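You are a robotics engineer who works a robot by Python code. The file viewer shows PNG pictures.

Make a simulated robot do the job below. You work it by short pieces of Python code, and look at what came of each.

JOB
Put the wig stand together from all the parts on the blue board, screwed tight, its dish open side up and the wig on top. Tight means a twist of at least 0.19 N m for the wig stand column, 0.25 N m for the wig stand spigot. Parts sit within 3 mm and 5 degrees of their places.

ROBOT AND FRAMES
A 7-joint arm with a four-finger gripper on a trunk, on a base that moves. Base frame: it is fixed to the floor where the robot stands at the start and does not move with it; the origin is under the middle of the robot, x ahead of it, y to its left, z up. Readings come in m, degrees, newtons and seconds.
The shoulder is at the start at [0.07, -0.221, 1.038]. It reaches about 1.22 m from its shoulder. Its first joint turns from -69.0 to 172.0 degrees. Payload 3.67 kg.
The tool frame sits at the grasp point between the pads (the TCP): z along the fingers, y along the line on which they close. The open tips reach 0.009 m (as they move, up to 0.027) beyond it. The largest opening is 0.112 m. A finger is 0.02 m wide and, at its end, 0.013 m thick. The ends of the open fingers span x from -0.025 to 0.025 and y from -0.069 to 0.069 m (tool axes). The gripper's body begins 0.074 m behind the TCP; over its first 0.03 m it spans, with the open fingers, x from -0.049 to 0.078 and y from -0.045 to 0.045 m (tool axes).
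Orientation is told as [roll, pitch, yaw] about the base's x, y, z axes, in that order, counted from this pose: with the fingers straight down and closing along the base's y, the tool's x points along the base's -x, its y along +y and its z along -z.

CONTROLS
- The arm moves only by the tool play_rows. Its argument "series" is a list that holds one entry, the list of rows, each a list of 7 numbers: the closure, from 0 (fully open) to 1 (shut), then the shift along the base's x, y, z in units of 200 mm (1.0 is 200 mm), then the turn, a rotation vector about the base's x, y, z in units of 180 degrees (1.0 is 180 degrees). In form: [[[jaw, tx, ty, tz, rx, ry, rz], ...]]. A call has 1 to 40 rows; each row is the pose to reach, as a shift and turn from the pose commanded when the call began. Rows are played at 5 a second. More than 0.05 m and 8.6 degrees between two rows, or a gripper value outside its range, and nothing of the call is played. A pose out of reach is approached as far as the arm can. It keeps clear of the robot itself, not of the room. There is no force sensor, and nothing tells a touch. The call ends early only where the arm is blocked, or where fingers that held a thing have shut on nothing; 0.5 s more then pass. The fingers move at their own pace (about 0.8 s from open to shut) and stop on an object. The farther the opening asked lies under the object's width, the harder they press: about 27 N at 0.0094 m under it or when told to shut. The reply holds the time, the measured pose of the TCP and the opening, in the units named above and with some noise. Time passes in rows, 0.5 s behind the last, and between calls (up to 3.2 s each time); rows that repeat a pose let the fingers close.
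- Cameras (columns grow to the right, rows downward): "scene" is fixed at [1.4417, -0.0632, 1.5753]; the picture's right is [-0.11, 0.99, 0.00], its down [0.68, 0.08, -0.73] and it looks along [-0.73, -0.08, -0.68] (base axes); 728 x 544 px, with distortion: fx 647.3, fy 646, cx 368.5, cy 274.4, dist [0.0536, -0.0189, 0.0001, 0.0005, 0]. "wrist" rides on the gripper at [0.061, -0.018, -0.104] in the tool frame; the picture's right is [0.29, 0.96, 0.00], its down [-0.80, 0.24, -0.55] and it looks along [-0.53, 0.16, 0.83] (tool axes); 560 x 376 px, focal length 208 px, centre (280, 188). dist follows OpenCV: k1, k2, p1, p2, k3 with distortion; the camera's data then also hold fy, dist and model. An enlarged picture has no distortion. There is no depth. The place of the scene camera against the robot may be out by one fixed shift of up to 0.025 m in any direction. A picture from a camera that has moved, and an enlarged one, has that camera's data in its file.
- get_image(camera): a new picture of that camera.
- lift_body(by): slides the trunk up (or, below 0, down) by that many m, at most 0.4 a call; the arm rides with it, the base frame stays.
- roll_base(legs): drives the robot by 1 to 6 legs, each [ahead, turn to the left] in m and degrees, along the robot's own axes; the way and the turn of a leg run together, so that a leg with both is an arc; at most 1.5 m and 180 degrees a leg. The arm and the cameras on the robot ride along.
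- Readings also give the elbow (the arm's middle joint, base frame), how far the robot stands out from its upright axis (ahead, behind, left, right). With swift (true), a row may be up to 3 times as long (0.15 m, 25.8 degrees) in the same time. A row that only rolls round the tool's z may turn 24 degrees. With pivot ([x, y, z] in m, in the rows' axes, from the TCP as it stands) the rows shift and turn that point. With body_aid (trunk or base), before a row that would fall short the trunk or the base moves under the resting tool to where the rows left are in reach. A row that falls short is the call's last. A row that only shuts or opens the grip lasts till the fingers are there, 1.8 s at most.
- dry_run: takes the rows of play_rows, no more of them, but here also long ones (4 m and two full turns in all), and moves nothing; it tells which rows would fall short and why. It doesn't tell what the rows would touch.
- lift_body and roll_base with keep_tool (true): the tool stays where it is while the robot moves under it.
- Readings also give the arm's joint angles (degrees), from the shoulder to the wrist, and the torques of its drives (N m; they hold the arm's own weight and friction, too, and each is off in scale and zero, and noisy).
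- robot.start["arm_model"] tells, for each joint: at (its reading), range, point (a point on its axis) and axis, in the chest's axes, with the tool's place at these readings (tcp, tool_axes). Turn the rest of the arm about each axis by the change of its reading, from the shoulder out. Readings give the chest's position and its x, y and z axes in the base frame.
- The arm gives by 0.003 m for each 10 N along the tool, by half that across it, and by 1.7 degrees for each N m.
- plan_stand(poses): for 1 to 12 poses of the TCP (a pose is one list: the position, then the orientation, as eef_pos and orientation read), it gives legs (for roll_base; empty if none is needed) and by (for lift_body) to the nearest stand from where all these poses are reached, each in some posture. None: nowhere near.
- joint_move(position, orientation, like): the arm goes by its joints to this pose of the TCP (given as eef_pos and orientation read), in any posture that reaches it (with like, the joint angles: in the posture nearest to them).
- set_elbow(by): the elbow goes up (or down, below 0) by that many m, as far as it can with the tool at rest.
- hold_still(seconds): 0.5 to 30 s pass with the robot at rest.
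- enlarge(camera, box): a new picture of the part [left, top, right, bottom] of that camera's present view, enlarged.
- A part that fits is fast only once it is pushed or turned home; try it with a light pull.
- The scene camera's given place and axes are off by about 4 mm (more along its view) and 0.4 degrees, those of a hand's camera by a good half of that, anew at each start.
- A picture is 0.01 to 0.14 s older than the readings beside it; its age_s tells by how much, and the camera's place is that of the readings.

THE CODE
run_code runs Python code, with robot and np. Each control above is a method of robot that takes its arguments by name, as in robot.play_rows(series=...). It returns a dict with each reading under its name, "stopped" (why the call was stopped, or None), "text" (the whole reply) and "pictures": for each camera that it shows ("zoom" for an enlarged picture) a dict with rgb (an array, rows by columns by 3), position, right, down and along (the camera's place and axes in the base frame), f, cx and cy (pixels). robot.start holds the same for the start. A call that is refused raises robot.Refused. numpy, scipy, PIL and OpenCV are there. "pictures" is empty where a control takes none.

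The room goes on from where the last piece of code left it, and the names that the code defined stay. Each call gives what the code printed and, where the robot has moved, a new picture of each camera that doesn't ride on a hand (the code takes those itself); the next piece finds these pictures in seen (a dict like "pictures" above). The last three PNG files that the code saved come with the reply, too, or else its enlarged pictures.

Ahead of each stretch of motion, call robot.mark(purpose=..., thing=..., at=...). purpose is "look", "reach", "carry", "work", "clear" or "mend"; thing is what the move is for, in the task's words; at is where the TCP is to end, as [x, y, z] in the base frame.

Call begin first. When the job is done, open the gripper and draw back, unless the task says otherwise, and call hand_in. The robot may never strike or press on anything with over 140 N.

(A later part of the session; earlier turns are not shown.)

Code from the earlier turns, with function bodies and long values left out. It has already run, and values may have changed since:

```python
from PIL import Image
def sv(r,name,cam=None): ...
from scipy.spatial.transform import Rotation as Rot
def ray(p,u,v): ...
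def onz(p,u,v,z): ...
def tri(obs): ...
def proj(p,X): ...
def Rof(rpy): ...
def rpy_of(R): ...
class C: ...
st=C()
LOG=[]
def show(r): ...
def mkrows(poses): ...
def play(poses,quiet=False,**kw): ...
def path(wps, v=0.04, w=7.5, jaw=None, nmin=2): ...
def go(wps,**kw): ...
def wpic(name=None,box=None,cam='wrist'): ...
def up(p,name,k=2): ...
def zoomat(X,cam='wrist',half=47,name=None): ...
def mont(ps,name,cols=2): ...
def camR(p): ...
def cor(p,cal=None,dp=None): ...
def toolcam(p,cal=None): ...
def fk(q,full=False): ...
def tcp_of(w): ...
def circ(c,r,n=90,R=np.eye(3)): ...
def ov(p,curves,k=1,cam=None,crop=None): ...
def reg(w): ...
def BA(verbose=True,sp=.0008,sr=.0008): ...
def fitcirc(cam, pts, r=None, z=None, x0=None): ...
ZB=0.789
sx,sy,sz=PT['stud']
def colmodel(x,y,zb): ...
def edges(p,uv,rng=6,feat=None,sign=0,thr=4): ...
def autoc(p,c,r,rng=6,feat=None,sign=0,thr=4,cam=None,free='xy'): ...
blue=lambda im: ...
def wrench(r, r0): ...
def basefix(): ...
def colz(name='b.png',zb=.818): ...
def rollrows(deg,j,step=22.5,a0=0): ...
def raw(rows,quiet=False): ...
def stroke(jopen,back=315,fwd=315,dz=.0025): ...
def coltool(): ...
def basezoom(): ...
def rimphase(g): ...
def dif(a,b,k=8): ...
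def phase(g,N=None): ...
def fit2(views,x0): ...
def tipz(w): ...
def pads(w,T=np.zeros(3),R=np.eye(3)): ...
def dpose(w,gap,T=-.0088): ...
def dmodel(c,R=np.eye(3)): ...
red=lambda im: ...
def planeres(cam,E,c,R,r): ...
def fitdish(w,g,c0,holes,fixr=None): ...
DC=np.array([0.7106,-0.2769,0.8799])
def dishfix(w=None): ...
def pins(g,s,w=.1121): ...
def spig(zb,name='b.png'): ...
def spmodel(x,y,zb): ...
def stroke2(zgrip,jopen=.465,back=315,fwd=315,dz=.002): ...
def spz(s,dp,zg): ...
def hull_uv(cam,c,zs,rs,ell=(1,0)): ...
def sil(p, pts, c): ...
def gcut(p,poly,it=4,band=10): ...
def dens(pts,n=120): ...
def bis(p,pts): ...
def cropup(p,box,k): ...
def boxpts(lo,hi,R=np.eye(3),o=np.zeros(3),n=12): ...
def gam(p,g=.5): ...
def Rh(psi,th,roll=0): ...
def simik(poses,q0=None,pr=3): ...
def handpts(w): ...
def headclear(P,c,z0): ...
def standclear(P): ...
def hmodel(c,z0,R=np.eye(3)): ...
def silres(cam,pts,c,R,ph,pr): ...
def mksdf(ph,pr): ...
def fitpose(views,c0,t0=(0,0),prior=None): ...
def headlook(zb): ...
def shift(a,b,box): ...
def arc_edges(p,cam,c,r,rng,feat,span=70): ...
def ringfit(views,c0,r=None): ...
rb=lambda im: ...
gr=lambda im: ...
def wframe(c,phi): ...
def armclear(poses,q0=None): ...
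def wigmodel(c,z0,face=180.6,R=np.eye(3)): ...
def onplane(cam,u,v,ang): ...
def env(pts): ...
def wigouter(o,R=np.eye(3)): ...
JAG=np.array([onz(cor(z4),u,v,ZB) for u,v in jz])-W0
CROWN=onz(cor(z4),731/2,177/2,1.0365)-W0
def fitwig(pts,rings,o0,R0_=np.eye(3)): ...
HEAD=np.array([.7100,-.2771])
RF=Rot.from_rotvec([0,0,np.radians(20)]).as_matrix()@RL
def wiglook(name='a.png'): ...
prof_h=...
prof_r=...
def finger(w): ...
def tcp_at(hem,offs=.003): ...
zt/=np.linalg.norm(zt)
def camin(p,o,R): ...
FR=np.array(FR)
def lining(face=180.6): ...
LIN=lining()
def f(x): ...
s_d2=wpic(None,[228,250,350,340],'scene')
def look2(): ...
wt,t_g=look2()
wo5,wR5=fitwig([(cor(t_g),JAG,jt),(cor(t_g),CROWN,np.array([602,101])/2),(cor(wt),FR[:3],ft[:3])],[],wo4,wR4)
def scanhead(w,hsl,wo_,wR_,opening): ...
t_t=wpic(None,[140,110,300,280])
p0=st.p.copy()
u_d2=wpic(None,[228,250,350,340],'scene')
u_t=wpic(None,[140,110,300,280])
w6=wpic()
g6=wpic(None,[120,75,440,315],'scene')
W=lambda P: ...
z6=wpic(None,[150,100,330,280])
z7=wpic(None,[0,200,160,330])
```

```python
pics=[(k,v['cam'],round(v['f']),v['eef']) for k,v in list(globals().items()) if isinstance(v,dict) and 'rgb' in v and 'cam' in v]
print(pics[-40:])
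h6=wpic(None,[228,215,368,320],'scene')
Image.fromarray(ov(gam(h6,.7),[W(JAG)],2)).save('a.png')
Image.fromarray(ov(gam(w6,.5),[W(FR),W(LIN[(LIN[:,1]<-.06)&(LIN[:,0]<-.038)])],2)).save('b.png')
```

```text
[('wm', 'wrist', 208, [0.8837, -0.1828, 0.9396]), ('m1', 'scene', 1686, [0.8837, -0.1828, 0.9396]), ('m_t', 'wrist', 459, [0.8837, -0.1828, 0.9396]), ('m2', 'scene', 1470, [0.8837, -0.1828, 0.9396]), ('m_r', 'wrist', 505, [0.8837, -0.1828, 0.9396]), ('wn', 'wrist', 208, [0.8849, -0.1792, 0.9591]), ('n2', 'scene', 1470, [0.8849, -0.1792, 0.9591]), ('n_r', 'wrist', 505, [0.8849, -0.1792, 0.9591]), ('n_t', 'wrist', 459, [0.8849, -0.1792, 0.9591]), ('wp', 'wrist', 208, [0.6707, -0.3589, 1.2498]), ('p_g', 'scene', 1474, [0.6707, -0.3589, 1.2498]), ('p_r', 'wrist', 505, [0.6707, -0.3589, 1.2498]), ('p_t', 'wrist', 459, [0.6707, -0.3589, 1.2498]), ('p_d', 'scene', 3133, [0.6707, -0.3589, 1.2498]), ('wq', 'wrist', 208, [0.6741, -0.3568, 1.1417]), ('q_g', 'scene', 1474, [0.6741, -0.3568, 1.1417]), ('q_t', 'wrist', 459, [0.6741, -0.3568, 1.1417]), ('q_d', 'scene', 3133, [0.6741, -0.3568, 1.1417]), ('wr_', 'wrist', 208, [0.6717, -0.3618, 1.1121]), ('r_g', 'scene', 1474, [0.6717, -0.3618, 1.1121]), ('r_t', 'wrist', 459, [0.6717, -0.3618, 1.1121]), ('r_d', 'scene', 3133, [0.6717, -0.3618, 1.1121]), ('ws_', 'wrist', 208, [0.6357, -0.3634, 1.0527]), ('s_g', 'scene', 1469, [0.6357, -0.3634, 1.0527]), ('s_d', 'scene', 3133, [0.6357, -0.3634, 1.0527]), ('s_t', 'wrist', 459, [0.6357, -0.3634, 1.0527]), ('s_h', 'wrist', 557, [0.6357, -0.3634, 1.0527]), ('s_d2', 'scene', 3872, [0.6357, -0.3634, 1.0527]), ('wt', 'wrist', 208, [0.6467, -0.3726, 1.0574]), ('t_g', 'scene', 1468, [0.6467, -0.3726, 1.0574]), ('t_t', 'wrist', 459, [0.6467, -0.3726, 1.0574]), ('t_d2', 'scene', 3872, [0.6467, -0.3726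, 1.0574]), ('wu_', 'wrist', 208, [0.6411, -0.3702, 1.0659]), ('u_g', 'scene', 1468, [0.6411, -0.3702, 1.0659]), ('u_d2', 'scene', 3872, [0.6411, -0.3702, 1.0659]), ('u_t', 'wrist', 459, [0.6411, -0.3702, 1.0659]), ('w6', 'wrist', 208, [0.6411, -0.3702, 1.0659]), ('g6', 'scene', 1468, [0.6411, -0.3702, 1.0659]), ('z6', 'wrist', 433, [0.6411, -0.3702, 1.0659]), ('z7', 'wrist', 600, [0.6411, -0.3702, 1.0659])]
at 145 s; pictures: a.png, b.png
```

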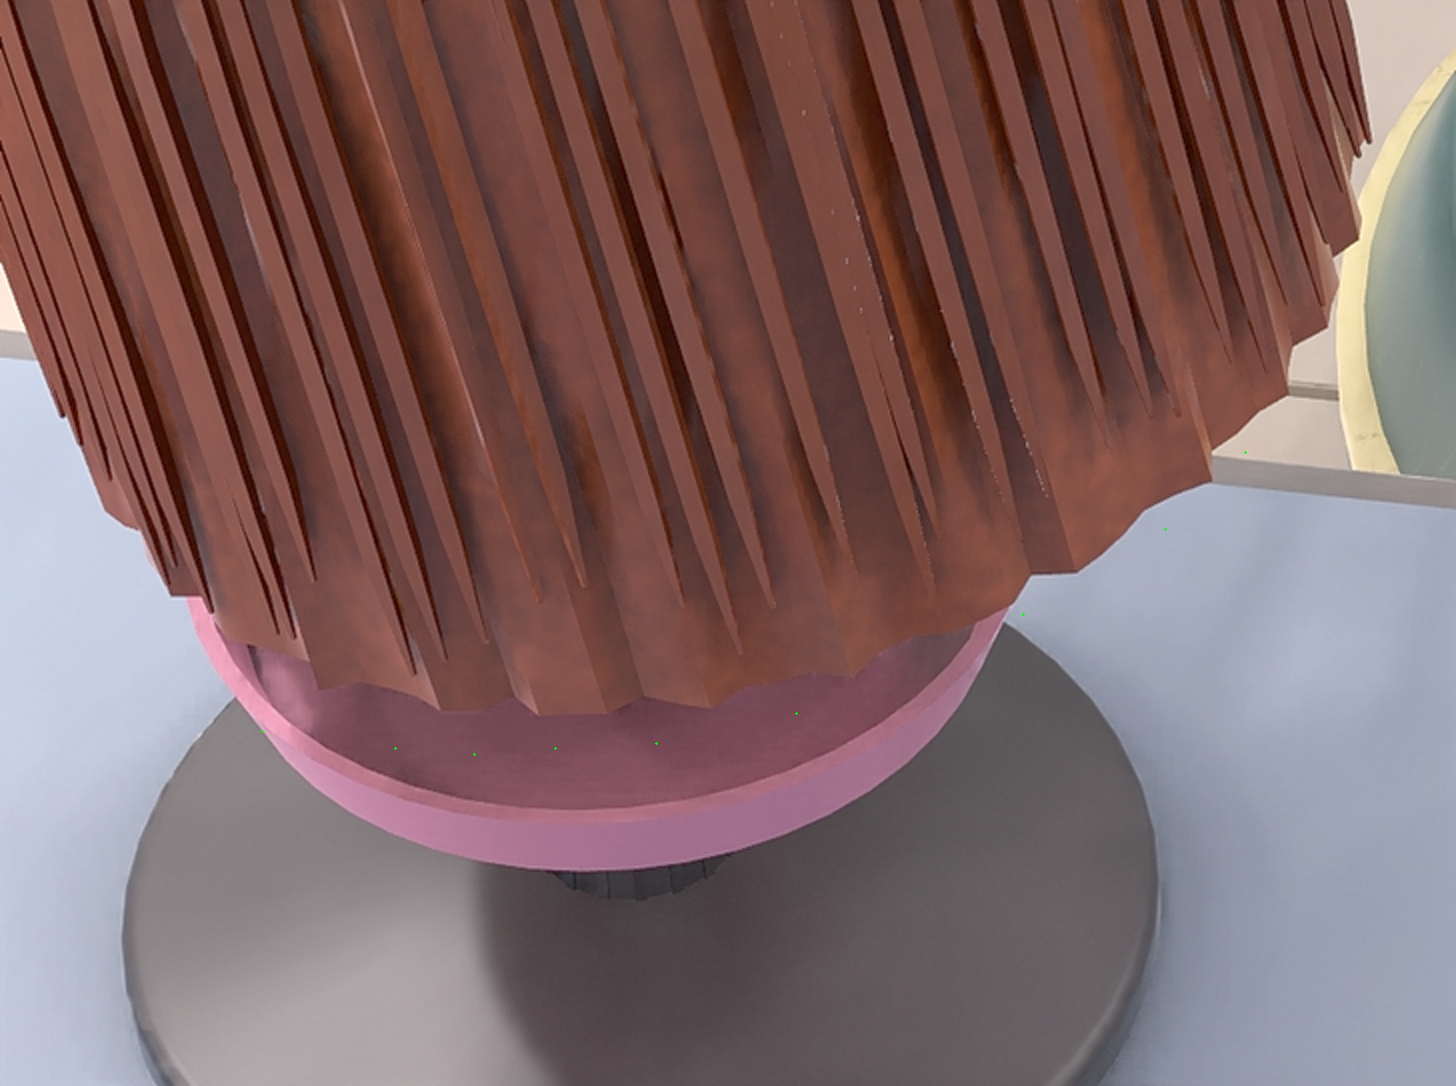

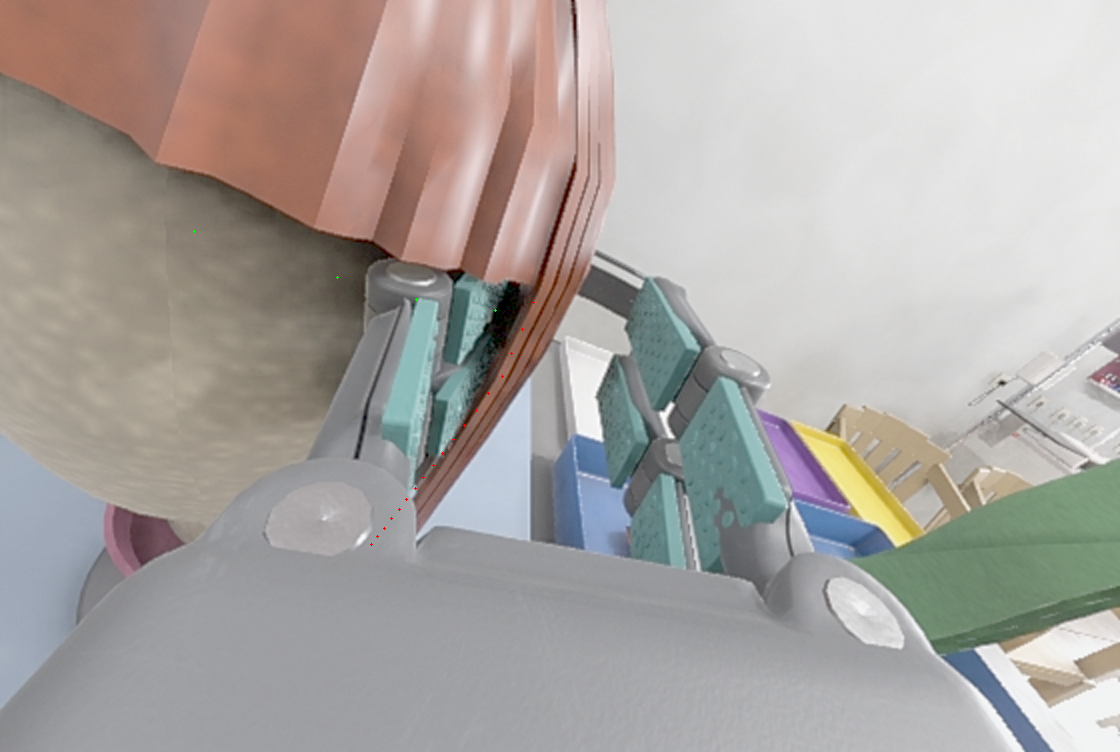

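```python
uvJ=np.array([[318,688],[440,709],[535,714],[607,713],[710,707],[850,675],[1075,573],[1212,482],[1289,396]])/2
uvF=np.array([[158,161],[316,227],[405,259],[487,280]])/2
wo6,wR6=fitwig([(cor(h6),JAG,uvJ),(cor(g6),CROWN,np.array([[608,98]])/2),(cor(w6),FR,uvF)],[],wo5,wR5)
hsl6=np.array([[0,93],[60,143],[130,196],[200,241],[270,280],[330,301],[400,327],[470,342],[540,352],[600,358]])/2
T,Rt=tcp_of(w6)
F=finger(.046); Fw=T+F@Rt.T; Fl=(Fw-wo6)@wR6
for i in [0,4,8,27,31,35]:
    print(F[i],'wig r,ang,h',np.hypot(*Fl[i,:2]).round(4),np.degrees(np.arctan2(Fl[i,1],Fl[i,0])).round(1),Fl[i,2].round(4),'base',Fw[i])
scanhead(z7,hsl6,wo6,wR6,.046) if False else None
def f(x,dz=0):
    R=Rot.from_rotvec([x[0],x[1],0]).as_matrix(); return silres(cor(z7),hsl6,np.r_[HEAD,.882+dz+.024*np.hypot(*x)],R,prof_h,prof_r)
for dz in (0,.005):
  for ty in np.arange(-7,3.1,1.):
    best=min([(np.abs(f(np.radians([tx,ty]),dz)).mean(),tx) for tx in np.arange(-8,8,.5)]); R=Rot.from_rotvec(np.radians([best[1],ty,0])).as_matrix(); c=np.r_[HEAD,.883+dz]
    hcl=lambda P: headclear((P-c)@R,np.zeros(2),0)
    a=hcl(Fw); b=hcl(wo6+LIN@wR6.T)
    print(dz,ty,np.round(best,2),'finger',a.min().round(4),F[a.argmin()],'lining',b.min().round(4),LIN[b.argmin()])
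print('head centre in wig',(np.r_[HEAD,.882+.148]-wo6)@wR6, 'wig axis at z=1.03',wo6+wR6[:,2]*(1.03-wo6[2])/wR6[2,2])
```

```text
o [ 0.699  -0.2579  0.923 ] rpy [10.079  -1.8352  2.0185] axis [-0.0253 -0.176   0.9841] res 1.1 6.31 sd [0.0014 0.0005 0.0006 0.0039 0.0071 0.0034]
[-0.026  -0.023   0.0254] wig r,ang,h 0.0795 -113.2 0.1284 base [ 0.6675 -0.3535  1.0356]
[ 0.     -0.023   0.0254] wig r,ang,h 0.0713 -114.5 0.153 base [ 0.6683 -0.3497  1.0613]
[ 0.026  -0.023   0.0254] wig r,ang,h 0.0631 -116.1 0.1776 base [ 0.669  -0.3459  1.087 ]
[-0.026  -0.036   0.0204] wig r,ang,h 0.0694 -119.9 0.1243 base [ 0.6637 -0.3402  1.0337]
[ 0.     -0.036   0.0204] wig r,ang,h 0.0615 -122.3 0.1489 base [ 0.6644 -0.3364  1.0595]
[ 0.026  -0.036   0.0204] wig r,ang,h 0.0537 -125.5 0.1735 base [ 0.6652 -0.3326  1.0852]
0 -7.0 [1.98 4.  ] finger -0.0249 [ 0.0065 -0.036   0.0204] lining -0.0064 [-0.0357 -0.0787  0.11  ]
0 -6.0 [1.79 2.  ] finger -0.0182 [ 0.0065 -0.036   0.0204] lining -0.0009 [-0.0141 -0.0852  0.11  ]
0 -5.0 [ 1.9 -0.5] finger -0.0105 [-0.0065 -0.036   0.0204] lining 0.0009 [-0.0082  0.0834  0.15  ]
0 -4.0 [ 2.36 -3.  ] finger -0.003 [-0.0065 -0.036   0.0204] lining -0.0064 [0.0137 0.0826 0.15  ]
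0 -3.0 [ 2.78 -5.  ] finger 0.0029 [-0.013  -0.036   0.0204] lining -0.0123 [0.0278 0.079  0.15  ]
0 -2.0 [ 3.28 -7.5 ] finger 0.0101 [-0.0195 -0.036   0.0204] lining -0.02 [0.0286 0.0812 0.13  ]
0 -1.0 [ 4.07 -8.  ] finger 0.0123 [-0.0195 -0.036   0.0204] lining -0.0224 [0.0356 0.0784 0.13  ]
0 0.0 [ 5.23 -8.  ] finger 0.0136 [-0.0195 -0.036   0.0204] lining -0.0236 [0.0423 0.075  0.13  ]
0 1.0 [ 6.27 -8.  ] finger 0.0148 [-0.0195 -0.0345  0.0239] lining -0.0251 [0.0487 0.0711 0.13  ]
0 2.0 [ 7.27 -8.  ] finger 0.0161 [-0.0195 -0.0345  0.0239] lining -0.0267 [0.0547 0.0666 0.13  ]
0 3.0 [ 8.26 -8.  ] finger 0.0174 [-0.013  -0.0345  0.0239] lining -0.0286 [0.0547 0.0666 0.13  ]
0.005 -7.0 [1.59 2.  ] finger -0.0202 [ 0.0065 -0.036   0.0204] lining -0.0012 [-0.0424 -0.0753  0.11  ]
0.005 -6.0 [ 1.97 -0.5 ] finger -0.0124 [ 0.     -0.036   0.0204] lining -0.002 [-0.0352  0.0735  0.16  ]
0.005 -5.0 [ 2.42 -3.  ] finger -0.0049 [ 0.     -0.036   0.0204] lining -0.0079 [-0.0009  0.0837  0.15  ]
0.005 -4.0 [ 2.85 -4.5 ] finger -0.0004 [-0.0065 -0.036   0.0204] lining -0.0123 [0.0137 0.0826 0.15  ]
0.005 -3.0 [ 3.38 -7.5 ] finger 0.0082 [-0.013  -0.036   0.0204] lining -0.0201 [0.0214 0.0833 0.14  ]
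0.005 -2.0 [ 4.14 -8.  ] finger 0.0105 [-0.013  -0.036   0.0204] lining -0.0222 [0.0286 0.0811 0.14  ]
0.005 -1.0 [ 5.27 -8.  ] finger 0.0116 [-0.013  -0.036   0.0204] lining -0.0232 [0.0355 0.0783 0.14  ]
0.005 0.0 [ 6.28 -8.  ] finger 0.0128 [-0.013  -0.036   0.0204] lining -0.0244 [0.0422 0.0749 0.14  ]
0.005 1.0 [ 7.27 -8.  ] finger 0.014 [-0.013  -0.0345  0.0239] lining -0.0258 [0.0486 0.071  0.14  ]
0.005 2.0 [ 8.26 -8.  ] finger 0.0153 [-0.013  -0.0345  0.0239] lining -0.0274 [0.0546 0.0665 0.14  ]
0.005 3.0 [ 9.24 -8.  ] finger 0.0166 [-0.013  -0.0345  0.0239] lining -0.0292 [0.0546 0.0665 0.14  ]
head centre in wig [ 0.0137 -0.0006  0.1084] wig axis at z=1.03 [ 0.6962 -0.277   1.03  ]
at 145 s; pictures: none, as the robot has not moved
```

```python
piv=np.array([-.018,-.034,.021]); P0=st.p+st.R@piv
dR=Rot.from_rotvec([0,0,np.radians(-7)])*Rot.from_rotvec(np.radians(10)*zt)
poses=[]; d=np.array([np.cos(np.radians(165)),np.sin(np.radians(165)),-.2])
for a,b in [(.25,0),(.6,0),(.9,.001),(1,.004),(1,.007),(1,.010)]:
    R=Rot.from_rotvec(dR.as_rotvec()*a).as_matrix()@st.R; poses.append((st.j,P0+d*b-R@piv,R))
print(poses[-1][1]); print(armclear(poses))
robot.mark(purpose='mend',thing='wig',at=poses[-1][1].tolist())
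play(poses)
w7,g7=look2(); h7=wpic(None,[228,215,368,320],'scene'); z8=wpic(None,[150,100,330,280]); up(gam(z8,.45),'c.png')
```

```text
[ 0.6259 -0.3681  1.0597]
0 [ 0.639 -0.371  1.066] [ 82.  67. 103. 117.   4.  57.  76.] elbow [ 0.08 -0.69  1.02] fore 0.175 hand -0.005 stand 0.125
1 [ 0.637 -0.371  1.064] [ 81.  66. 104. 118.   4.  60.  80.] elbow [ 0.09 -0.68  1.01] fore 0.173 hand -0.005 stand 0.125
2 [ 0.635 -0.37   1.062] [ 80.  65. 104. 118.   3.  63.  83.] elbow [ 0.09 -0.68  1.01] fore 0.172 hand -0.005 stand 0.125
3 [ 0.632 -0.37   1.061] [ 80.  65. 105. 118.   3.  65.  84.] elbow [ 0.1  -0.68  1.01] fore 0.174 hand -0.004 stand 0.125
4 [ 0.629 -0.369  1.06 ] [ 80.  66. 105. 119.   3.  65.  84.] elbow [ 0.09 -0.68  1.01] fore 0.177 hand -0.003 stand 0.125
5 [ 0.626 -0.368  1.06 ] [ 80.  66. 105. 119.   3.  65.  84.] elbow [ 0.09 -0.68  1.01] fore 0.180 hand -0.002 stand 0.125
None
t 146.3 pos [0.6268, -0.368, 1.0588] ori [-79.7, 88.2, 87.8] open 0.0456 stop None
  q [78.9, 65.2, 105.6, 119.1, 2.2, 65.8, 84.0] tau [24.77, 9.5, 13.76, 5.83, -1.11, -0.2, 0.01] elbow [0.0946, -0.6787, 1.0051] chest [-0.2206, 0.0002, 1.0415]
[ 0.6286 -0.3677  1.0581] [ 0.6259 -0.3681  1.0597] [-0.1359 -0.3103 -0.5215] [14.7598  7.7403  5.6585  0.2555  0.8764 -2.5059]
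at 146 s; pictures: scene, a.png, b.png, c.png
```

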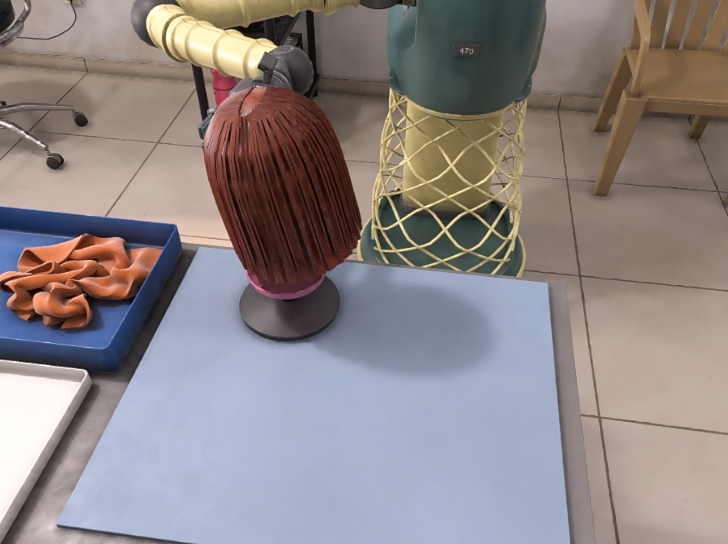

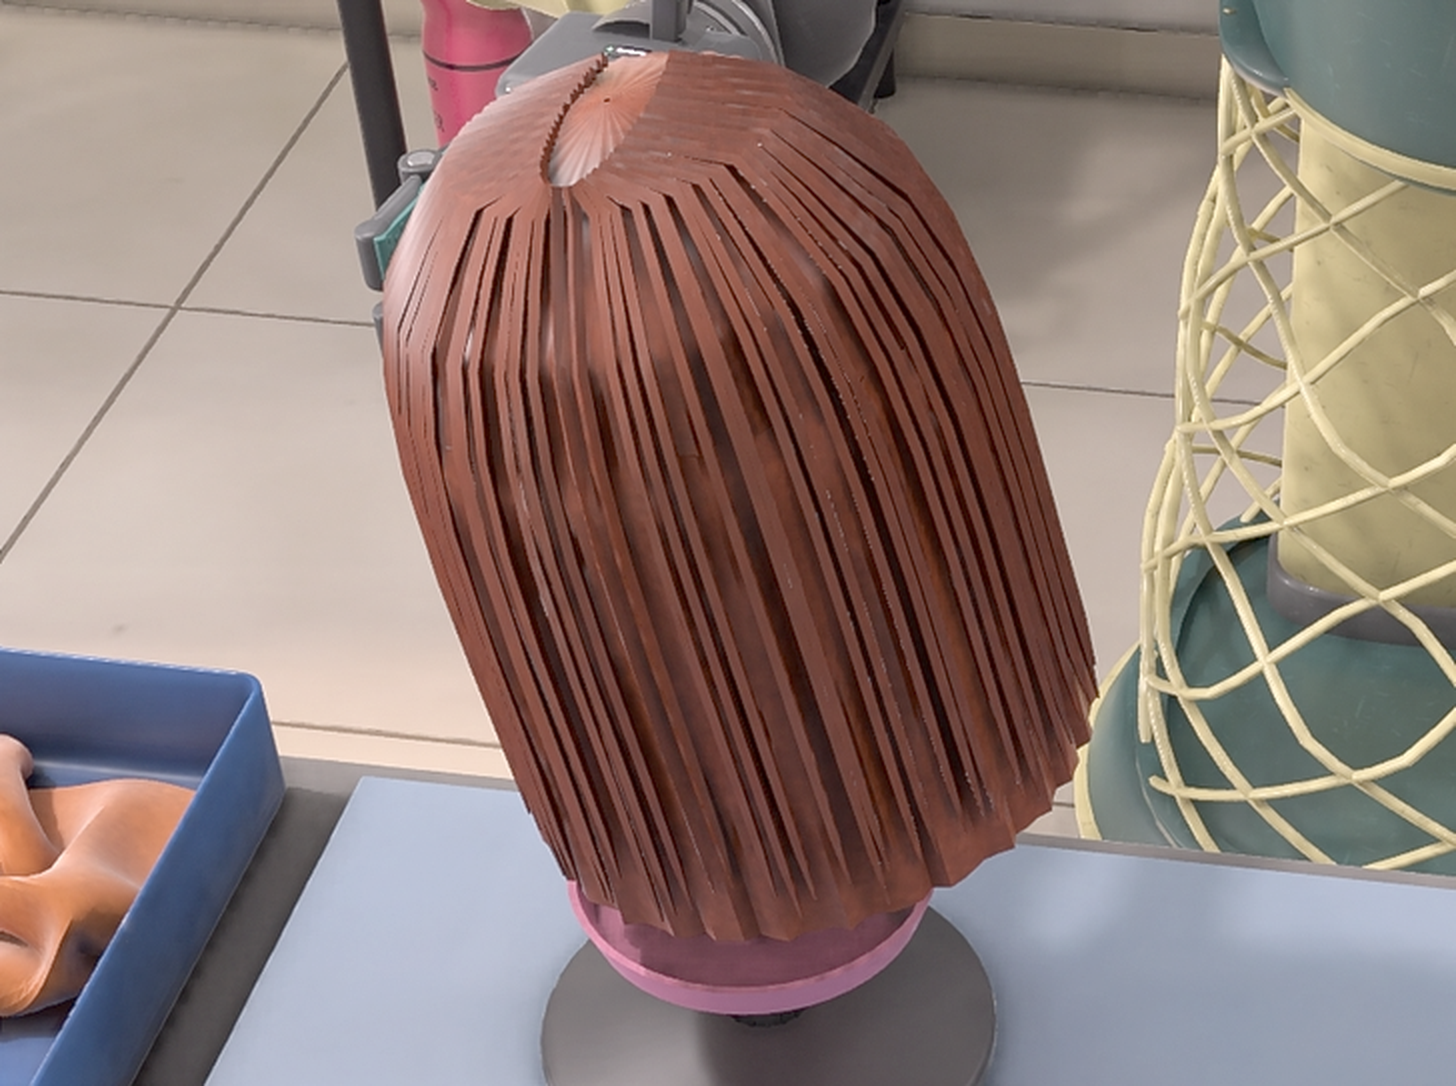

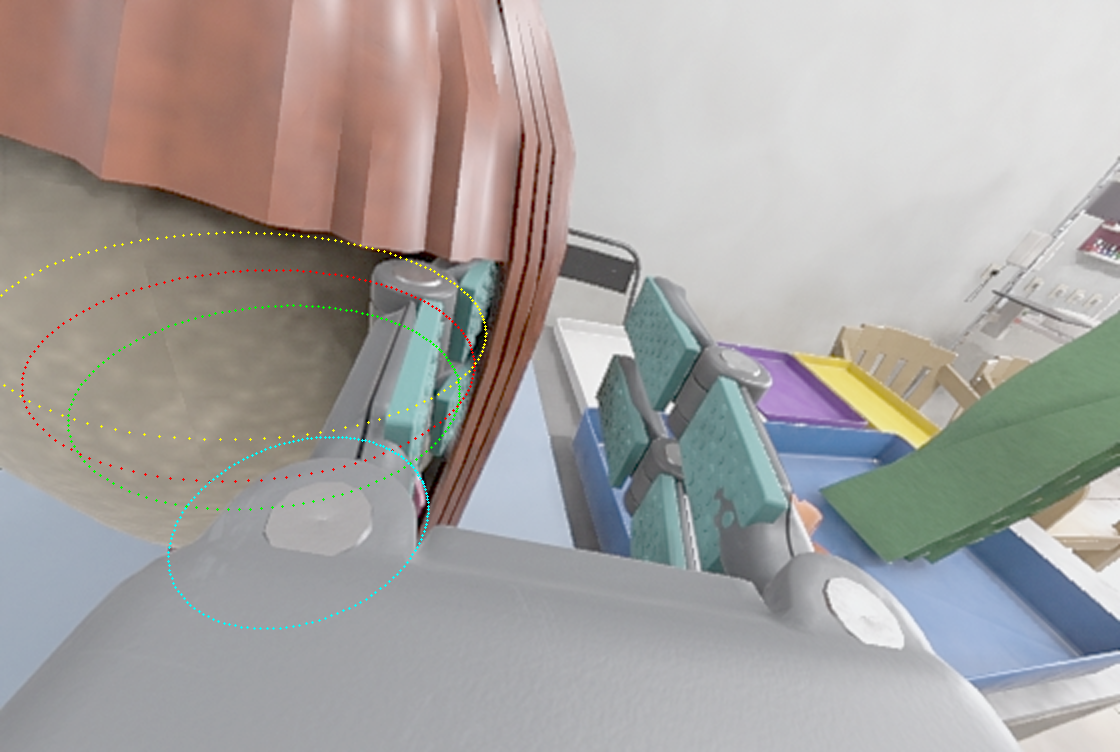

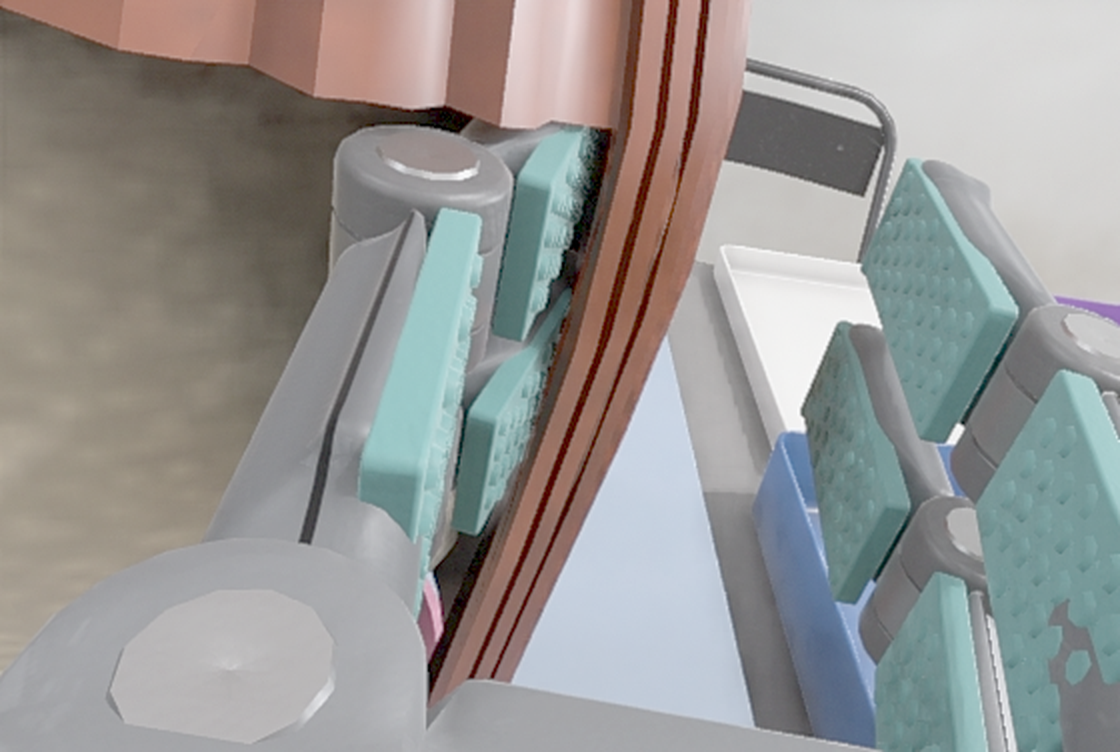

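```python
Rg=Rot.from_rotvec([0,0,np.radians(-7)]).as_matrix()
up(gam(h7,.7),'a.png')
print(shift(h6,h7,(150,395,450,440)),shift(h6,h7,(50,400,150,540)))
```

```text
(array([-0.  , -0.12], dtype=float32), 0.99) (array([ 0.02, -0.11], dtype=float32), 1.0)
at 146 s; pictures: a.png
```

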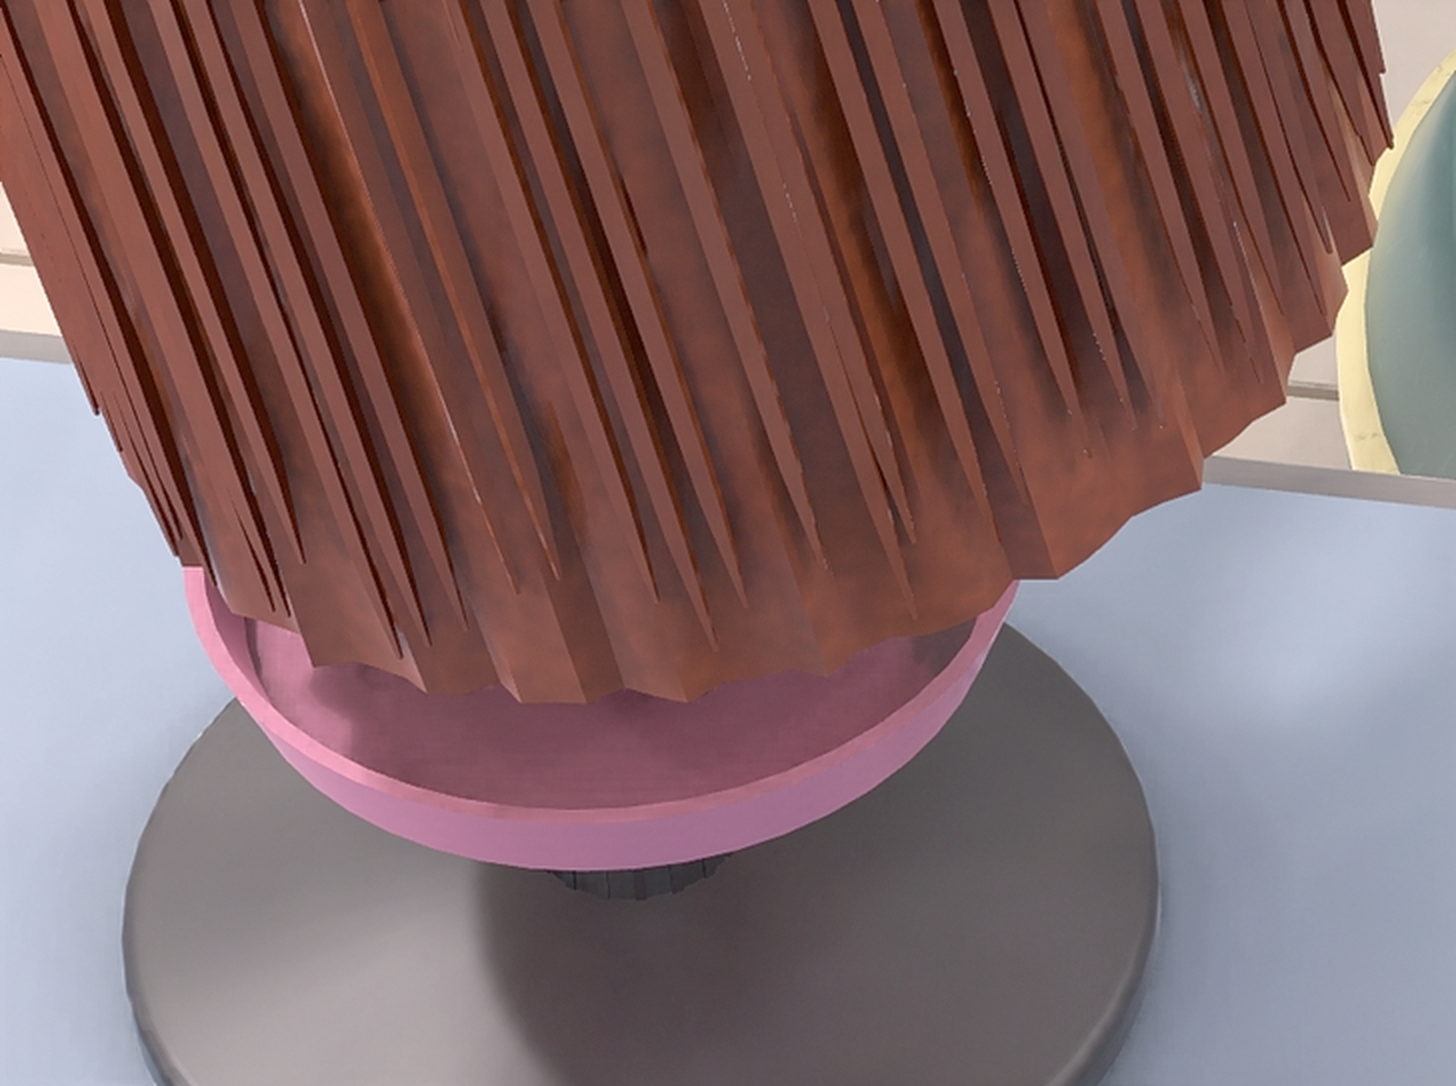

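```python
uvJ=np.array([[313,666],[427,694],[518,702],[586,703],[686,701],[824,674],[1057,578],[1201,488],[1286,403]])/2
uvF=np.array([[103,177],[270,223],[365,247],[452,260]])/2
wo7,wR7=fitwig([(cor(h7),JAG,uvJ),(cor(g7),CROWN,np.array([[606,100]])/2),(cor(w7),FR,uvF)],[],wo6,wR6)
def fin(w,wo,wR,op=.046):
    T,Rt=tcp_of(w); F=finger(op); Fw=T+F@Rt.T; Fl=(Fw-wo)@wR
    for i in [0,4,8,27,31,35]:
        print(F[i],'wig r,ang,h',np.hypot(*Fl[i,:2]).round(4),np.degrees(np.arctan2(Fl[i,1],Fl[i,0])).round(1),Fl[i,2].round(4),'base',Fw[i])
    print('wig axis at z=1.03',wo+wR[:,2]*(1.03-wo[2])/wR[2,2],'tool in wig',Rot.from_matrix(wR.T@Rt@Rh(0,0).T).as_euler('ZYX',degrees=True))
fin(wt,wo5,wR5);fin(w6,wo6,wR6);fin(w7,wo7,wR7)
a=gam(wpic(None,[190,110,270,190]),.4); b=gam(wpic(None,[190,170,270,250]),.4)
up(a,'a.png'); up(b,'b.png')
```

```text
o [ 0.6941 -0.2543  0.9224] rpy [11.3249 -0.4049 -2.5421] axis [-0.0156 -0.1959  0.9805] res 1.4 5.8 sd [0.0016 0.0006 0.0007 0.0044 0.0081 0.0042]
[-0.026  -0.023   0.0254] wig r,ang,h 0.0775 -112.3 0.1259 base [ 0.6741 -0.3558  1.0291]
[ 0.     -0.023   0.0254] wig r,ang,h 0.0691 -112.3 0.1505 base [ 0.6747 -0.3522  1.0548]
[ 0.026  -0.023   0.0254] wig r,ang,h 0.0607 -112.3 0.1751 base [ 0.6754 -0.3487  1.0806]
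[-0.026  -0.036   0.0204] wig r,ang,h 0.0674 -119.3 0.1223 base [ 0.6703 -0.3425  1.0274]
[ 0.     -0.036   0.0204] wig r,ang,h 0.059 -120.2 0.1469 base [ 0.6709 -0.339   1.0531]
[ 0.026  -0.036   0.0204] wig r,ang,h 0.0507 -121.6 0.1715 base [ 0.6716 -0.3354  1.0788]
wig axis at z=1.03 [ 0.7012 -0.2818  1.03  ] tool in wig [ -8.1042   4.8079 -18.3005]
[-0.026  -0.023   0.0254] wig r,ang,h 0.0795 -113.2 0.1284 base [ 0.6675 -0.3535  1.0356]
[ 0.     -0.023   0.0254] wig r,ang,h 0.0713 -114.5 0.153 base [ 0.6683 -0.3497  1.0613]
[ 0.026  -0.023   0.0254] wig r,ang,h 0.0631 -116.1 0.1776 base [ 0.669  -0.3459  1.087 ]
[-0.026  -0.036   0.0204] wig r,ang,h 0.0694 -119.9 0.1243 base [ 0.6637 -0.3402  1.0337]
[ 0.     -0.036   0.0204] wig r,ang,h 0.0615 -122.3 0.1489 base [ 0.6644 -0.3364  1.0595]
[ 0.026  -0.036   0.0204] wig r,ang,h 0.0537 -125.5 0.1735 base [ 0.6652 -0.3326  1.0852]
wig axis at z=1.03 [ 0.6962 -0.277   1.03  ] tool in wig [ -7.7585   1.4358 -18.7611]
[-0.026  -0.023   0.0254] wig r,ang,h 0.0796 -112.6 0.1274 base [ 0.6584 -0.3499  1.0327]
[ 0.     -0.023   0.0254] wig r,ang,h 0.0756 -113.7 0.153 base [ 0.6584 -0.3507  1.0586]
[ 0.026  -0.023   0.0254] wig r,ang,h 0.0716 -115.0 0.1787 base [ 0.6583 -0.3516  1.0846]
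[-0.026  -0.036   0.0204] wig r,ang,h 0.0686 -119.0 0.1252 base [ 0.6563 -0.3362  1.0331]
[ 0.     -0.036   0.0204] wig r,ang,h 0.0648 -120.7 0.1508 base [ 0.6563 -0.337   1.0591]
[ 0.026  -0.036   0.0204] wig r,ang,h 0.0611 -122.6 0.1764 base [ 0.6562 -0.3378  1.0851]
wig axis at z=1.03 [ 0.6924 -0.2758  1.03  ] tool in wig [-9.8243 -1.2645 -9.4423]
at 146 s; pictures: a.png, b.png
```

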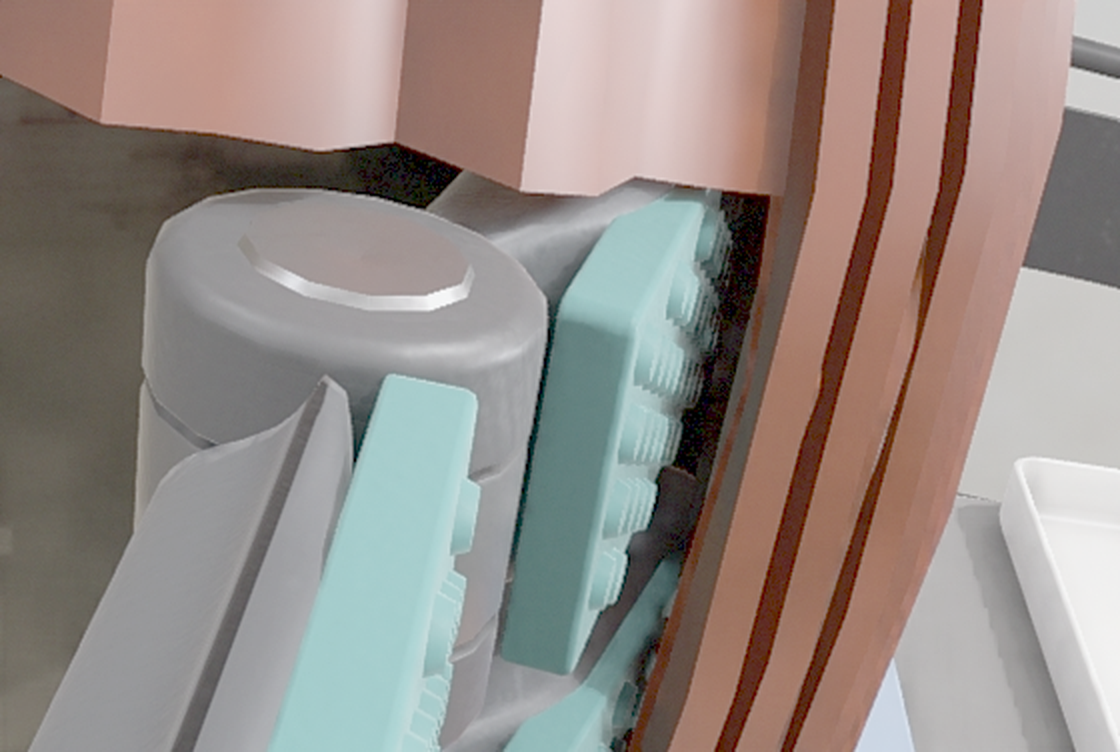

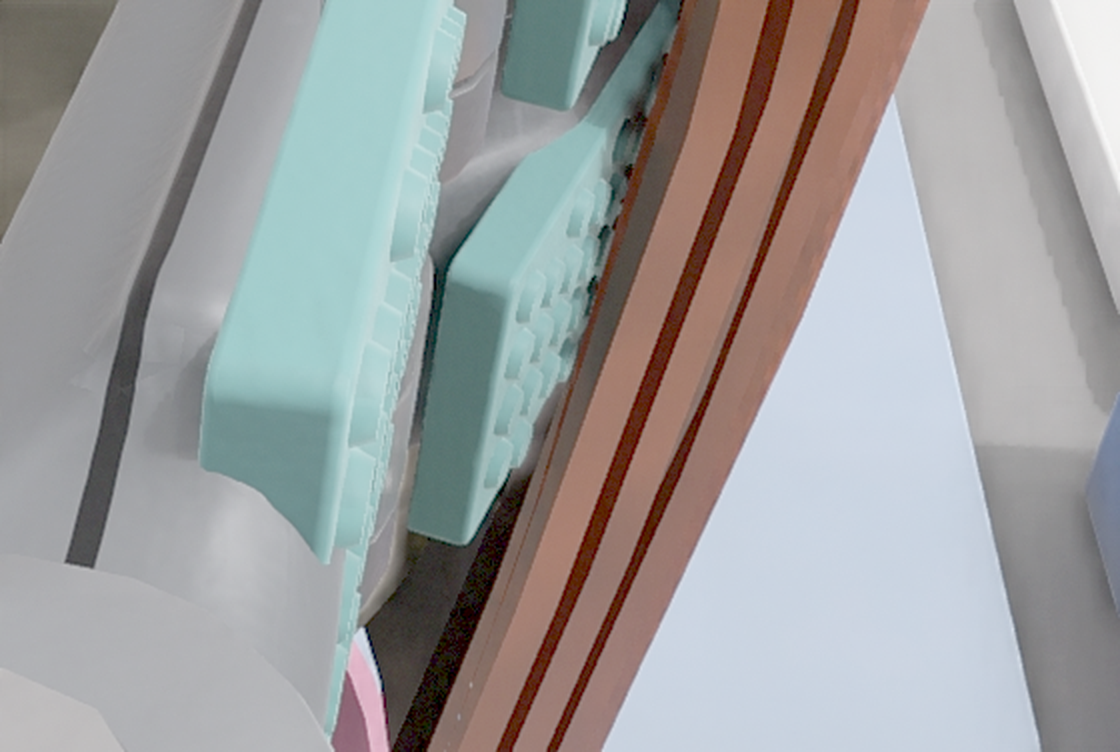

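```python
piv=np.array([-.015,-.027,.019]); P0=st.p+st.R@piv; RY0=st.R.copy()
def swing(angs,offs):
    out=[]
    for a,o in zip(angs,offs):
        R=Rot.from_rotvec([0,0,np.radians(a)]).as_matrix()@RY0; out.append((st.j,P0+np.array(o)-R@piv,R))
    return out
full=swing(np.arange(7,57,7),np.zeros((8,3))); armclear(full); print(robot.dry_run(series=[mkrows(full)])['text'])
poses=swing([3,8,13,16],[[.0005,0,0],[.001,0,-.0005],[.002,0,-.001],[.002,0,-.001]])
robot.mark(purpose='mend',thing='wig',at=poses[-1][1].tolist())
play(poses)
w8,g8=look2(); h8=wpic(None,[228,215,368,320],'scene'); up(gam(h8,.7),'c.png')
print(shift(h6,h8,(150,395,450,440)),shift(h6,h8,(50,400,150,540)))
```

```text
0 [ 0.629 -0.371  1.06 ] [ 79.  68. 106. 119.   4.  55.  83.] elbow [ 0.07 -0.69  1.01] fore 0.186 hand -0.002 stand 0.125
1 [ 0.632 -0.373  1.06 ] [ 79.  71. 106. 117.   6.  44.  82.] elbow [ 0.05 -0.7   1.01] fore 0.192 hand -0.002 stand 0.125
2 [ 0.636 -0.375  1.06 ] [ 79.  72. 105. 115.   9.  34.  81.] elbow [ 0.04 -0.71  1.01] fore 0.197 hand -0.002 stand 0.125
3 [ 0.64  -0.377  1.06 ] [ 80.  73. 104. 112.  13.  23.  77.] elbow [ 0.03 -0.71  1.02] fore 0.201 hand -0.002 stand 0.125
4 [ 0.643 -0.378  1.06 ] [ 85.  74.  99. 109.  20.  13.  72.] elbow [ 0.03 -0.71  1.03] fore 0.204 hand -0.001 stand 0.126
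5 [ 0.647 -0.378  1.06 ] [ 97.  74.  84. 106.  29.   2.  65.] elbow [ 0.03 -0.71  1.06] fore 0.206 hand -0.000 stand 0.126
6 [ 0.652 -0.378  1.06 ] [111.  72.  67. 101.  28. -10.  68.] elbow [ 0.04 -0.71  1.1 ] fore 0.207 hand 0.001 stand 0.127
7 [ 0.656 -0.378  1.06 ] [115.  70.  60.  97.  25. -20.  74.] elbow [ 0.05 -0.7   1.11] fore 0.207 hand 0.002 stand 0.127
every row is in reach
t 147.7 pos [0.6369, -0.3728, 1.0577] ori [-66.7, 87.8, 116.5] open 0.0469 stop None
  q [79.4, 70.3, 104.8, 116.4, 6.6, 42.7, 82.3] tau [24.2, 10.24, 15.4, 5.17, -1.12, -0.33, -0.07] elbow [0.0549, -0.6996, 1.0136] chest [-0.2202, 0.0002, 1.0414]
[ 0.6392 -0.3728  1.056 ] [ 0.6352 -0.3738  1.0587] [-0.1182  0.2564 -0.8284] [15.1159  7.6779  3.7885  0.1032  0.3473 -1.811 ]
(array([-0.14, -0.27], dtype=float32), 0.99) (array([ 0.03, -0.14], dtype=float32), 1.0)
at 148 s; pictures: scene, a.png, b.png, c.png
```

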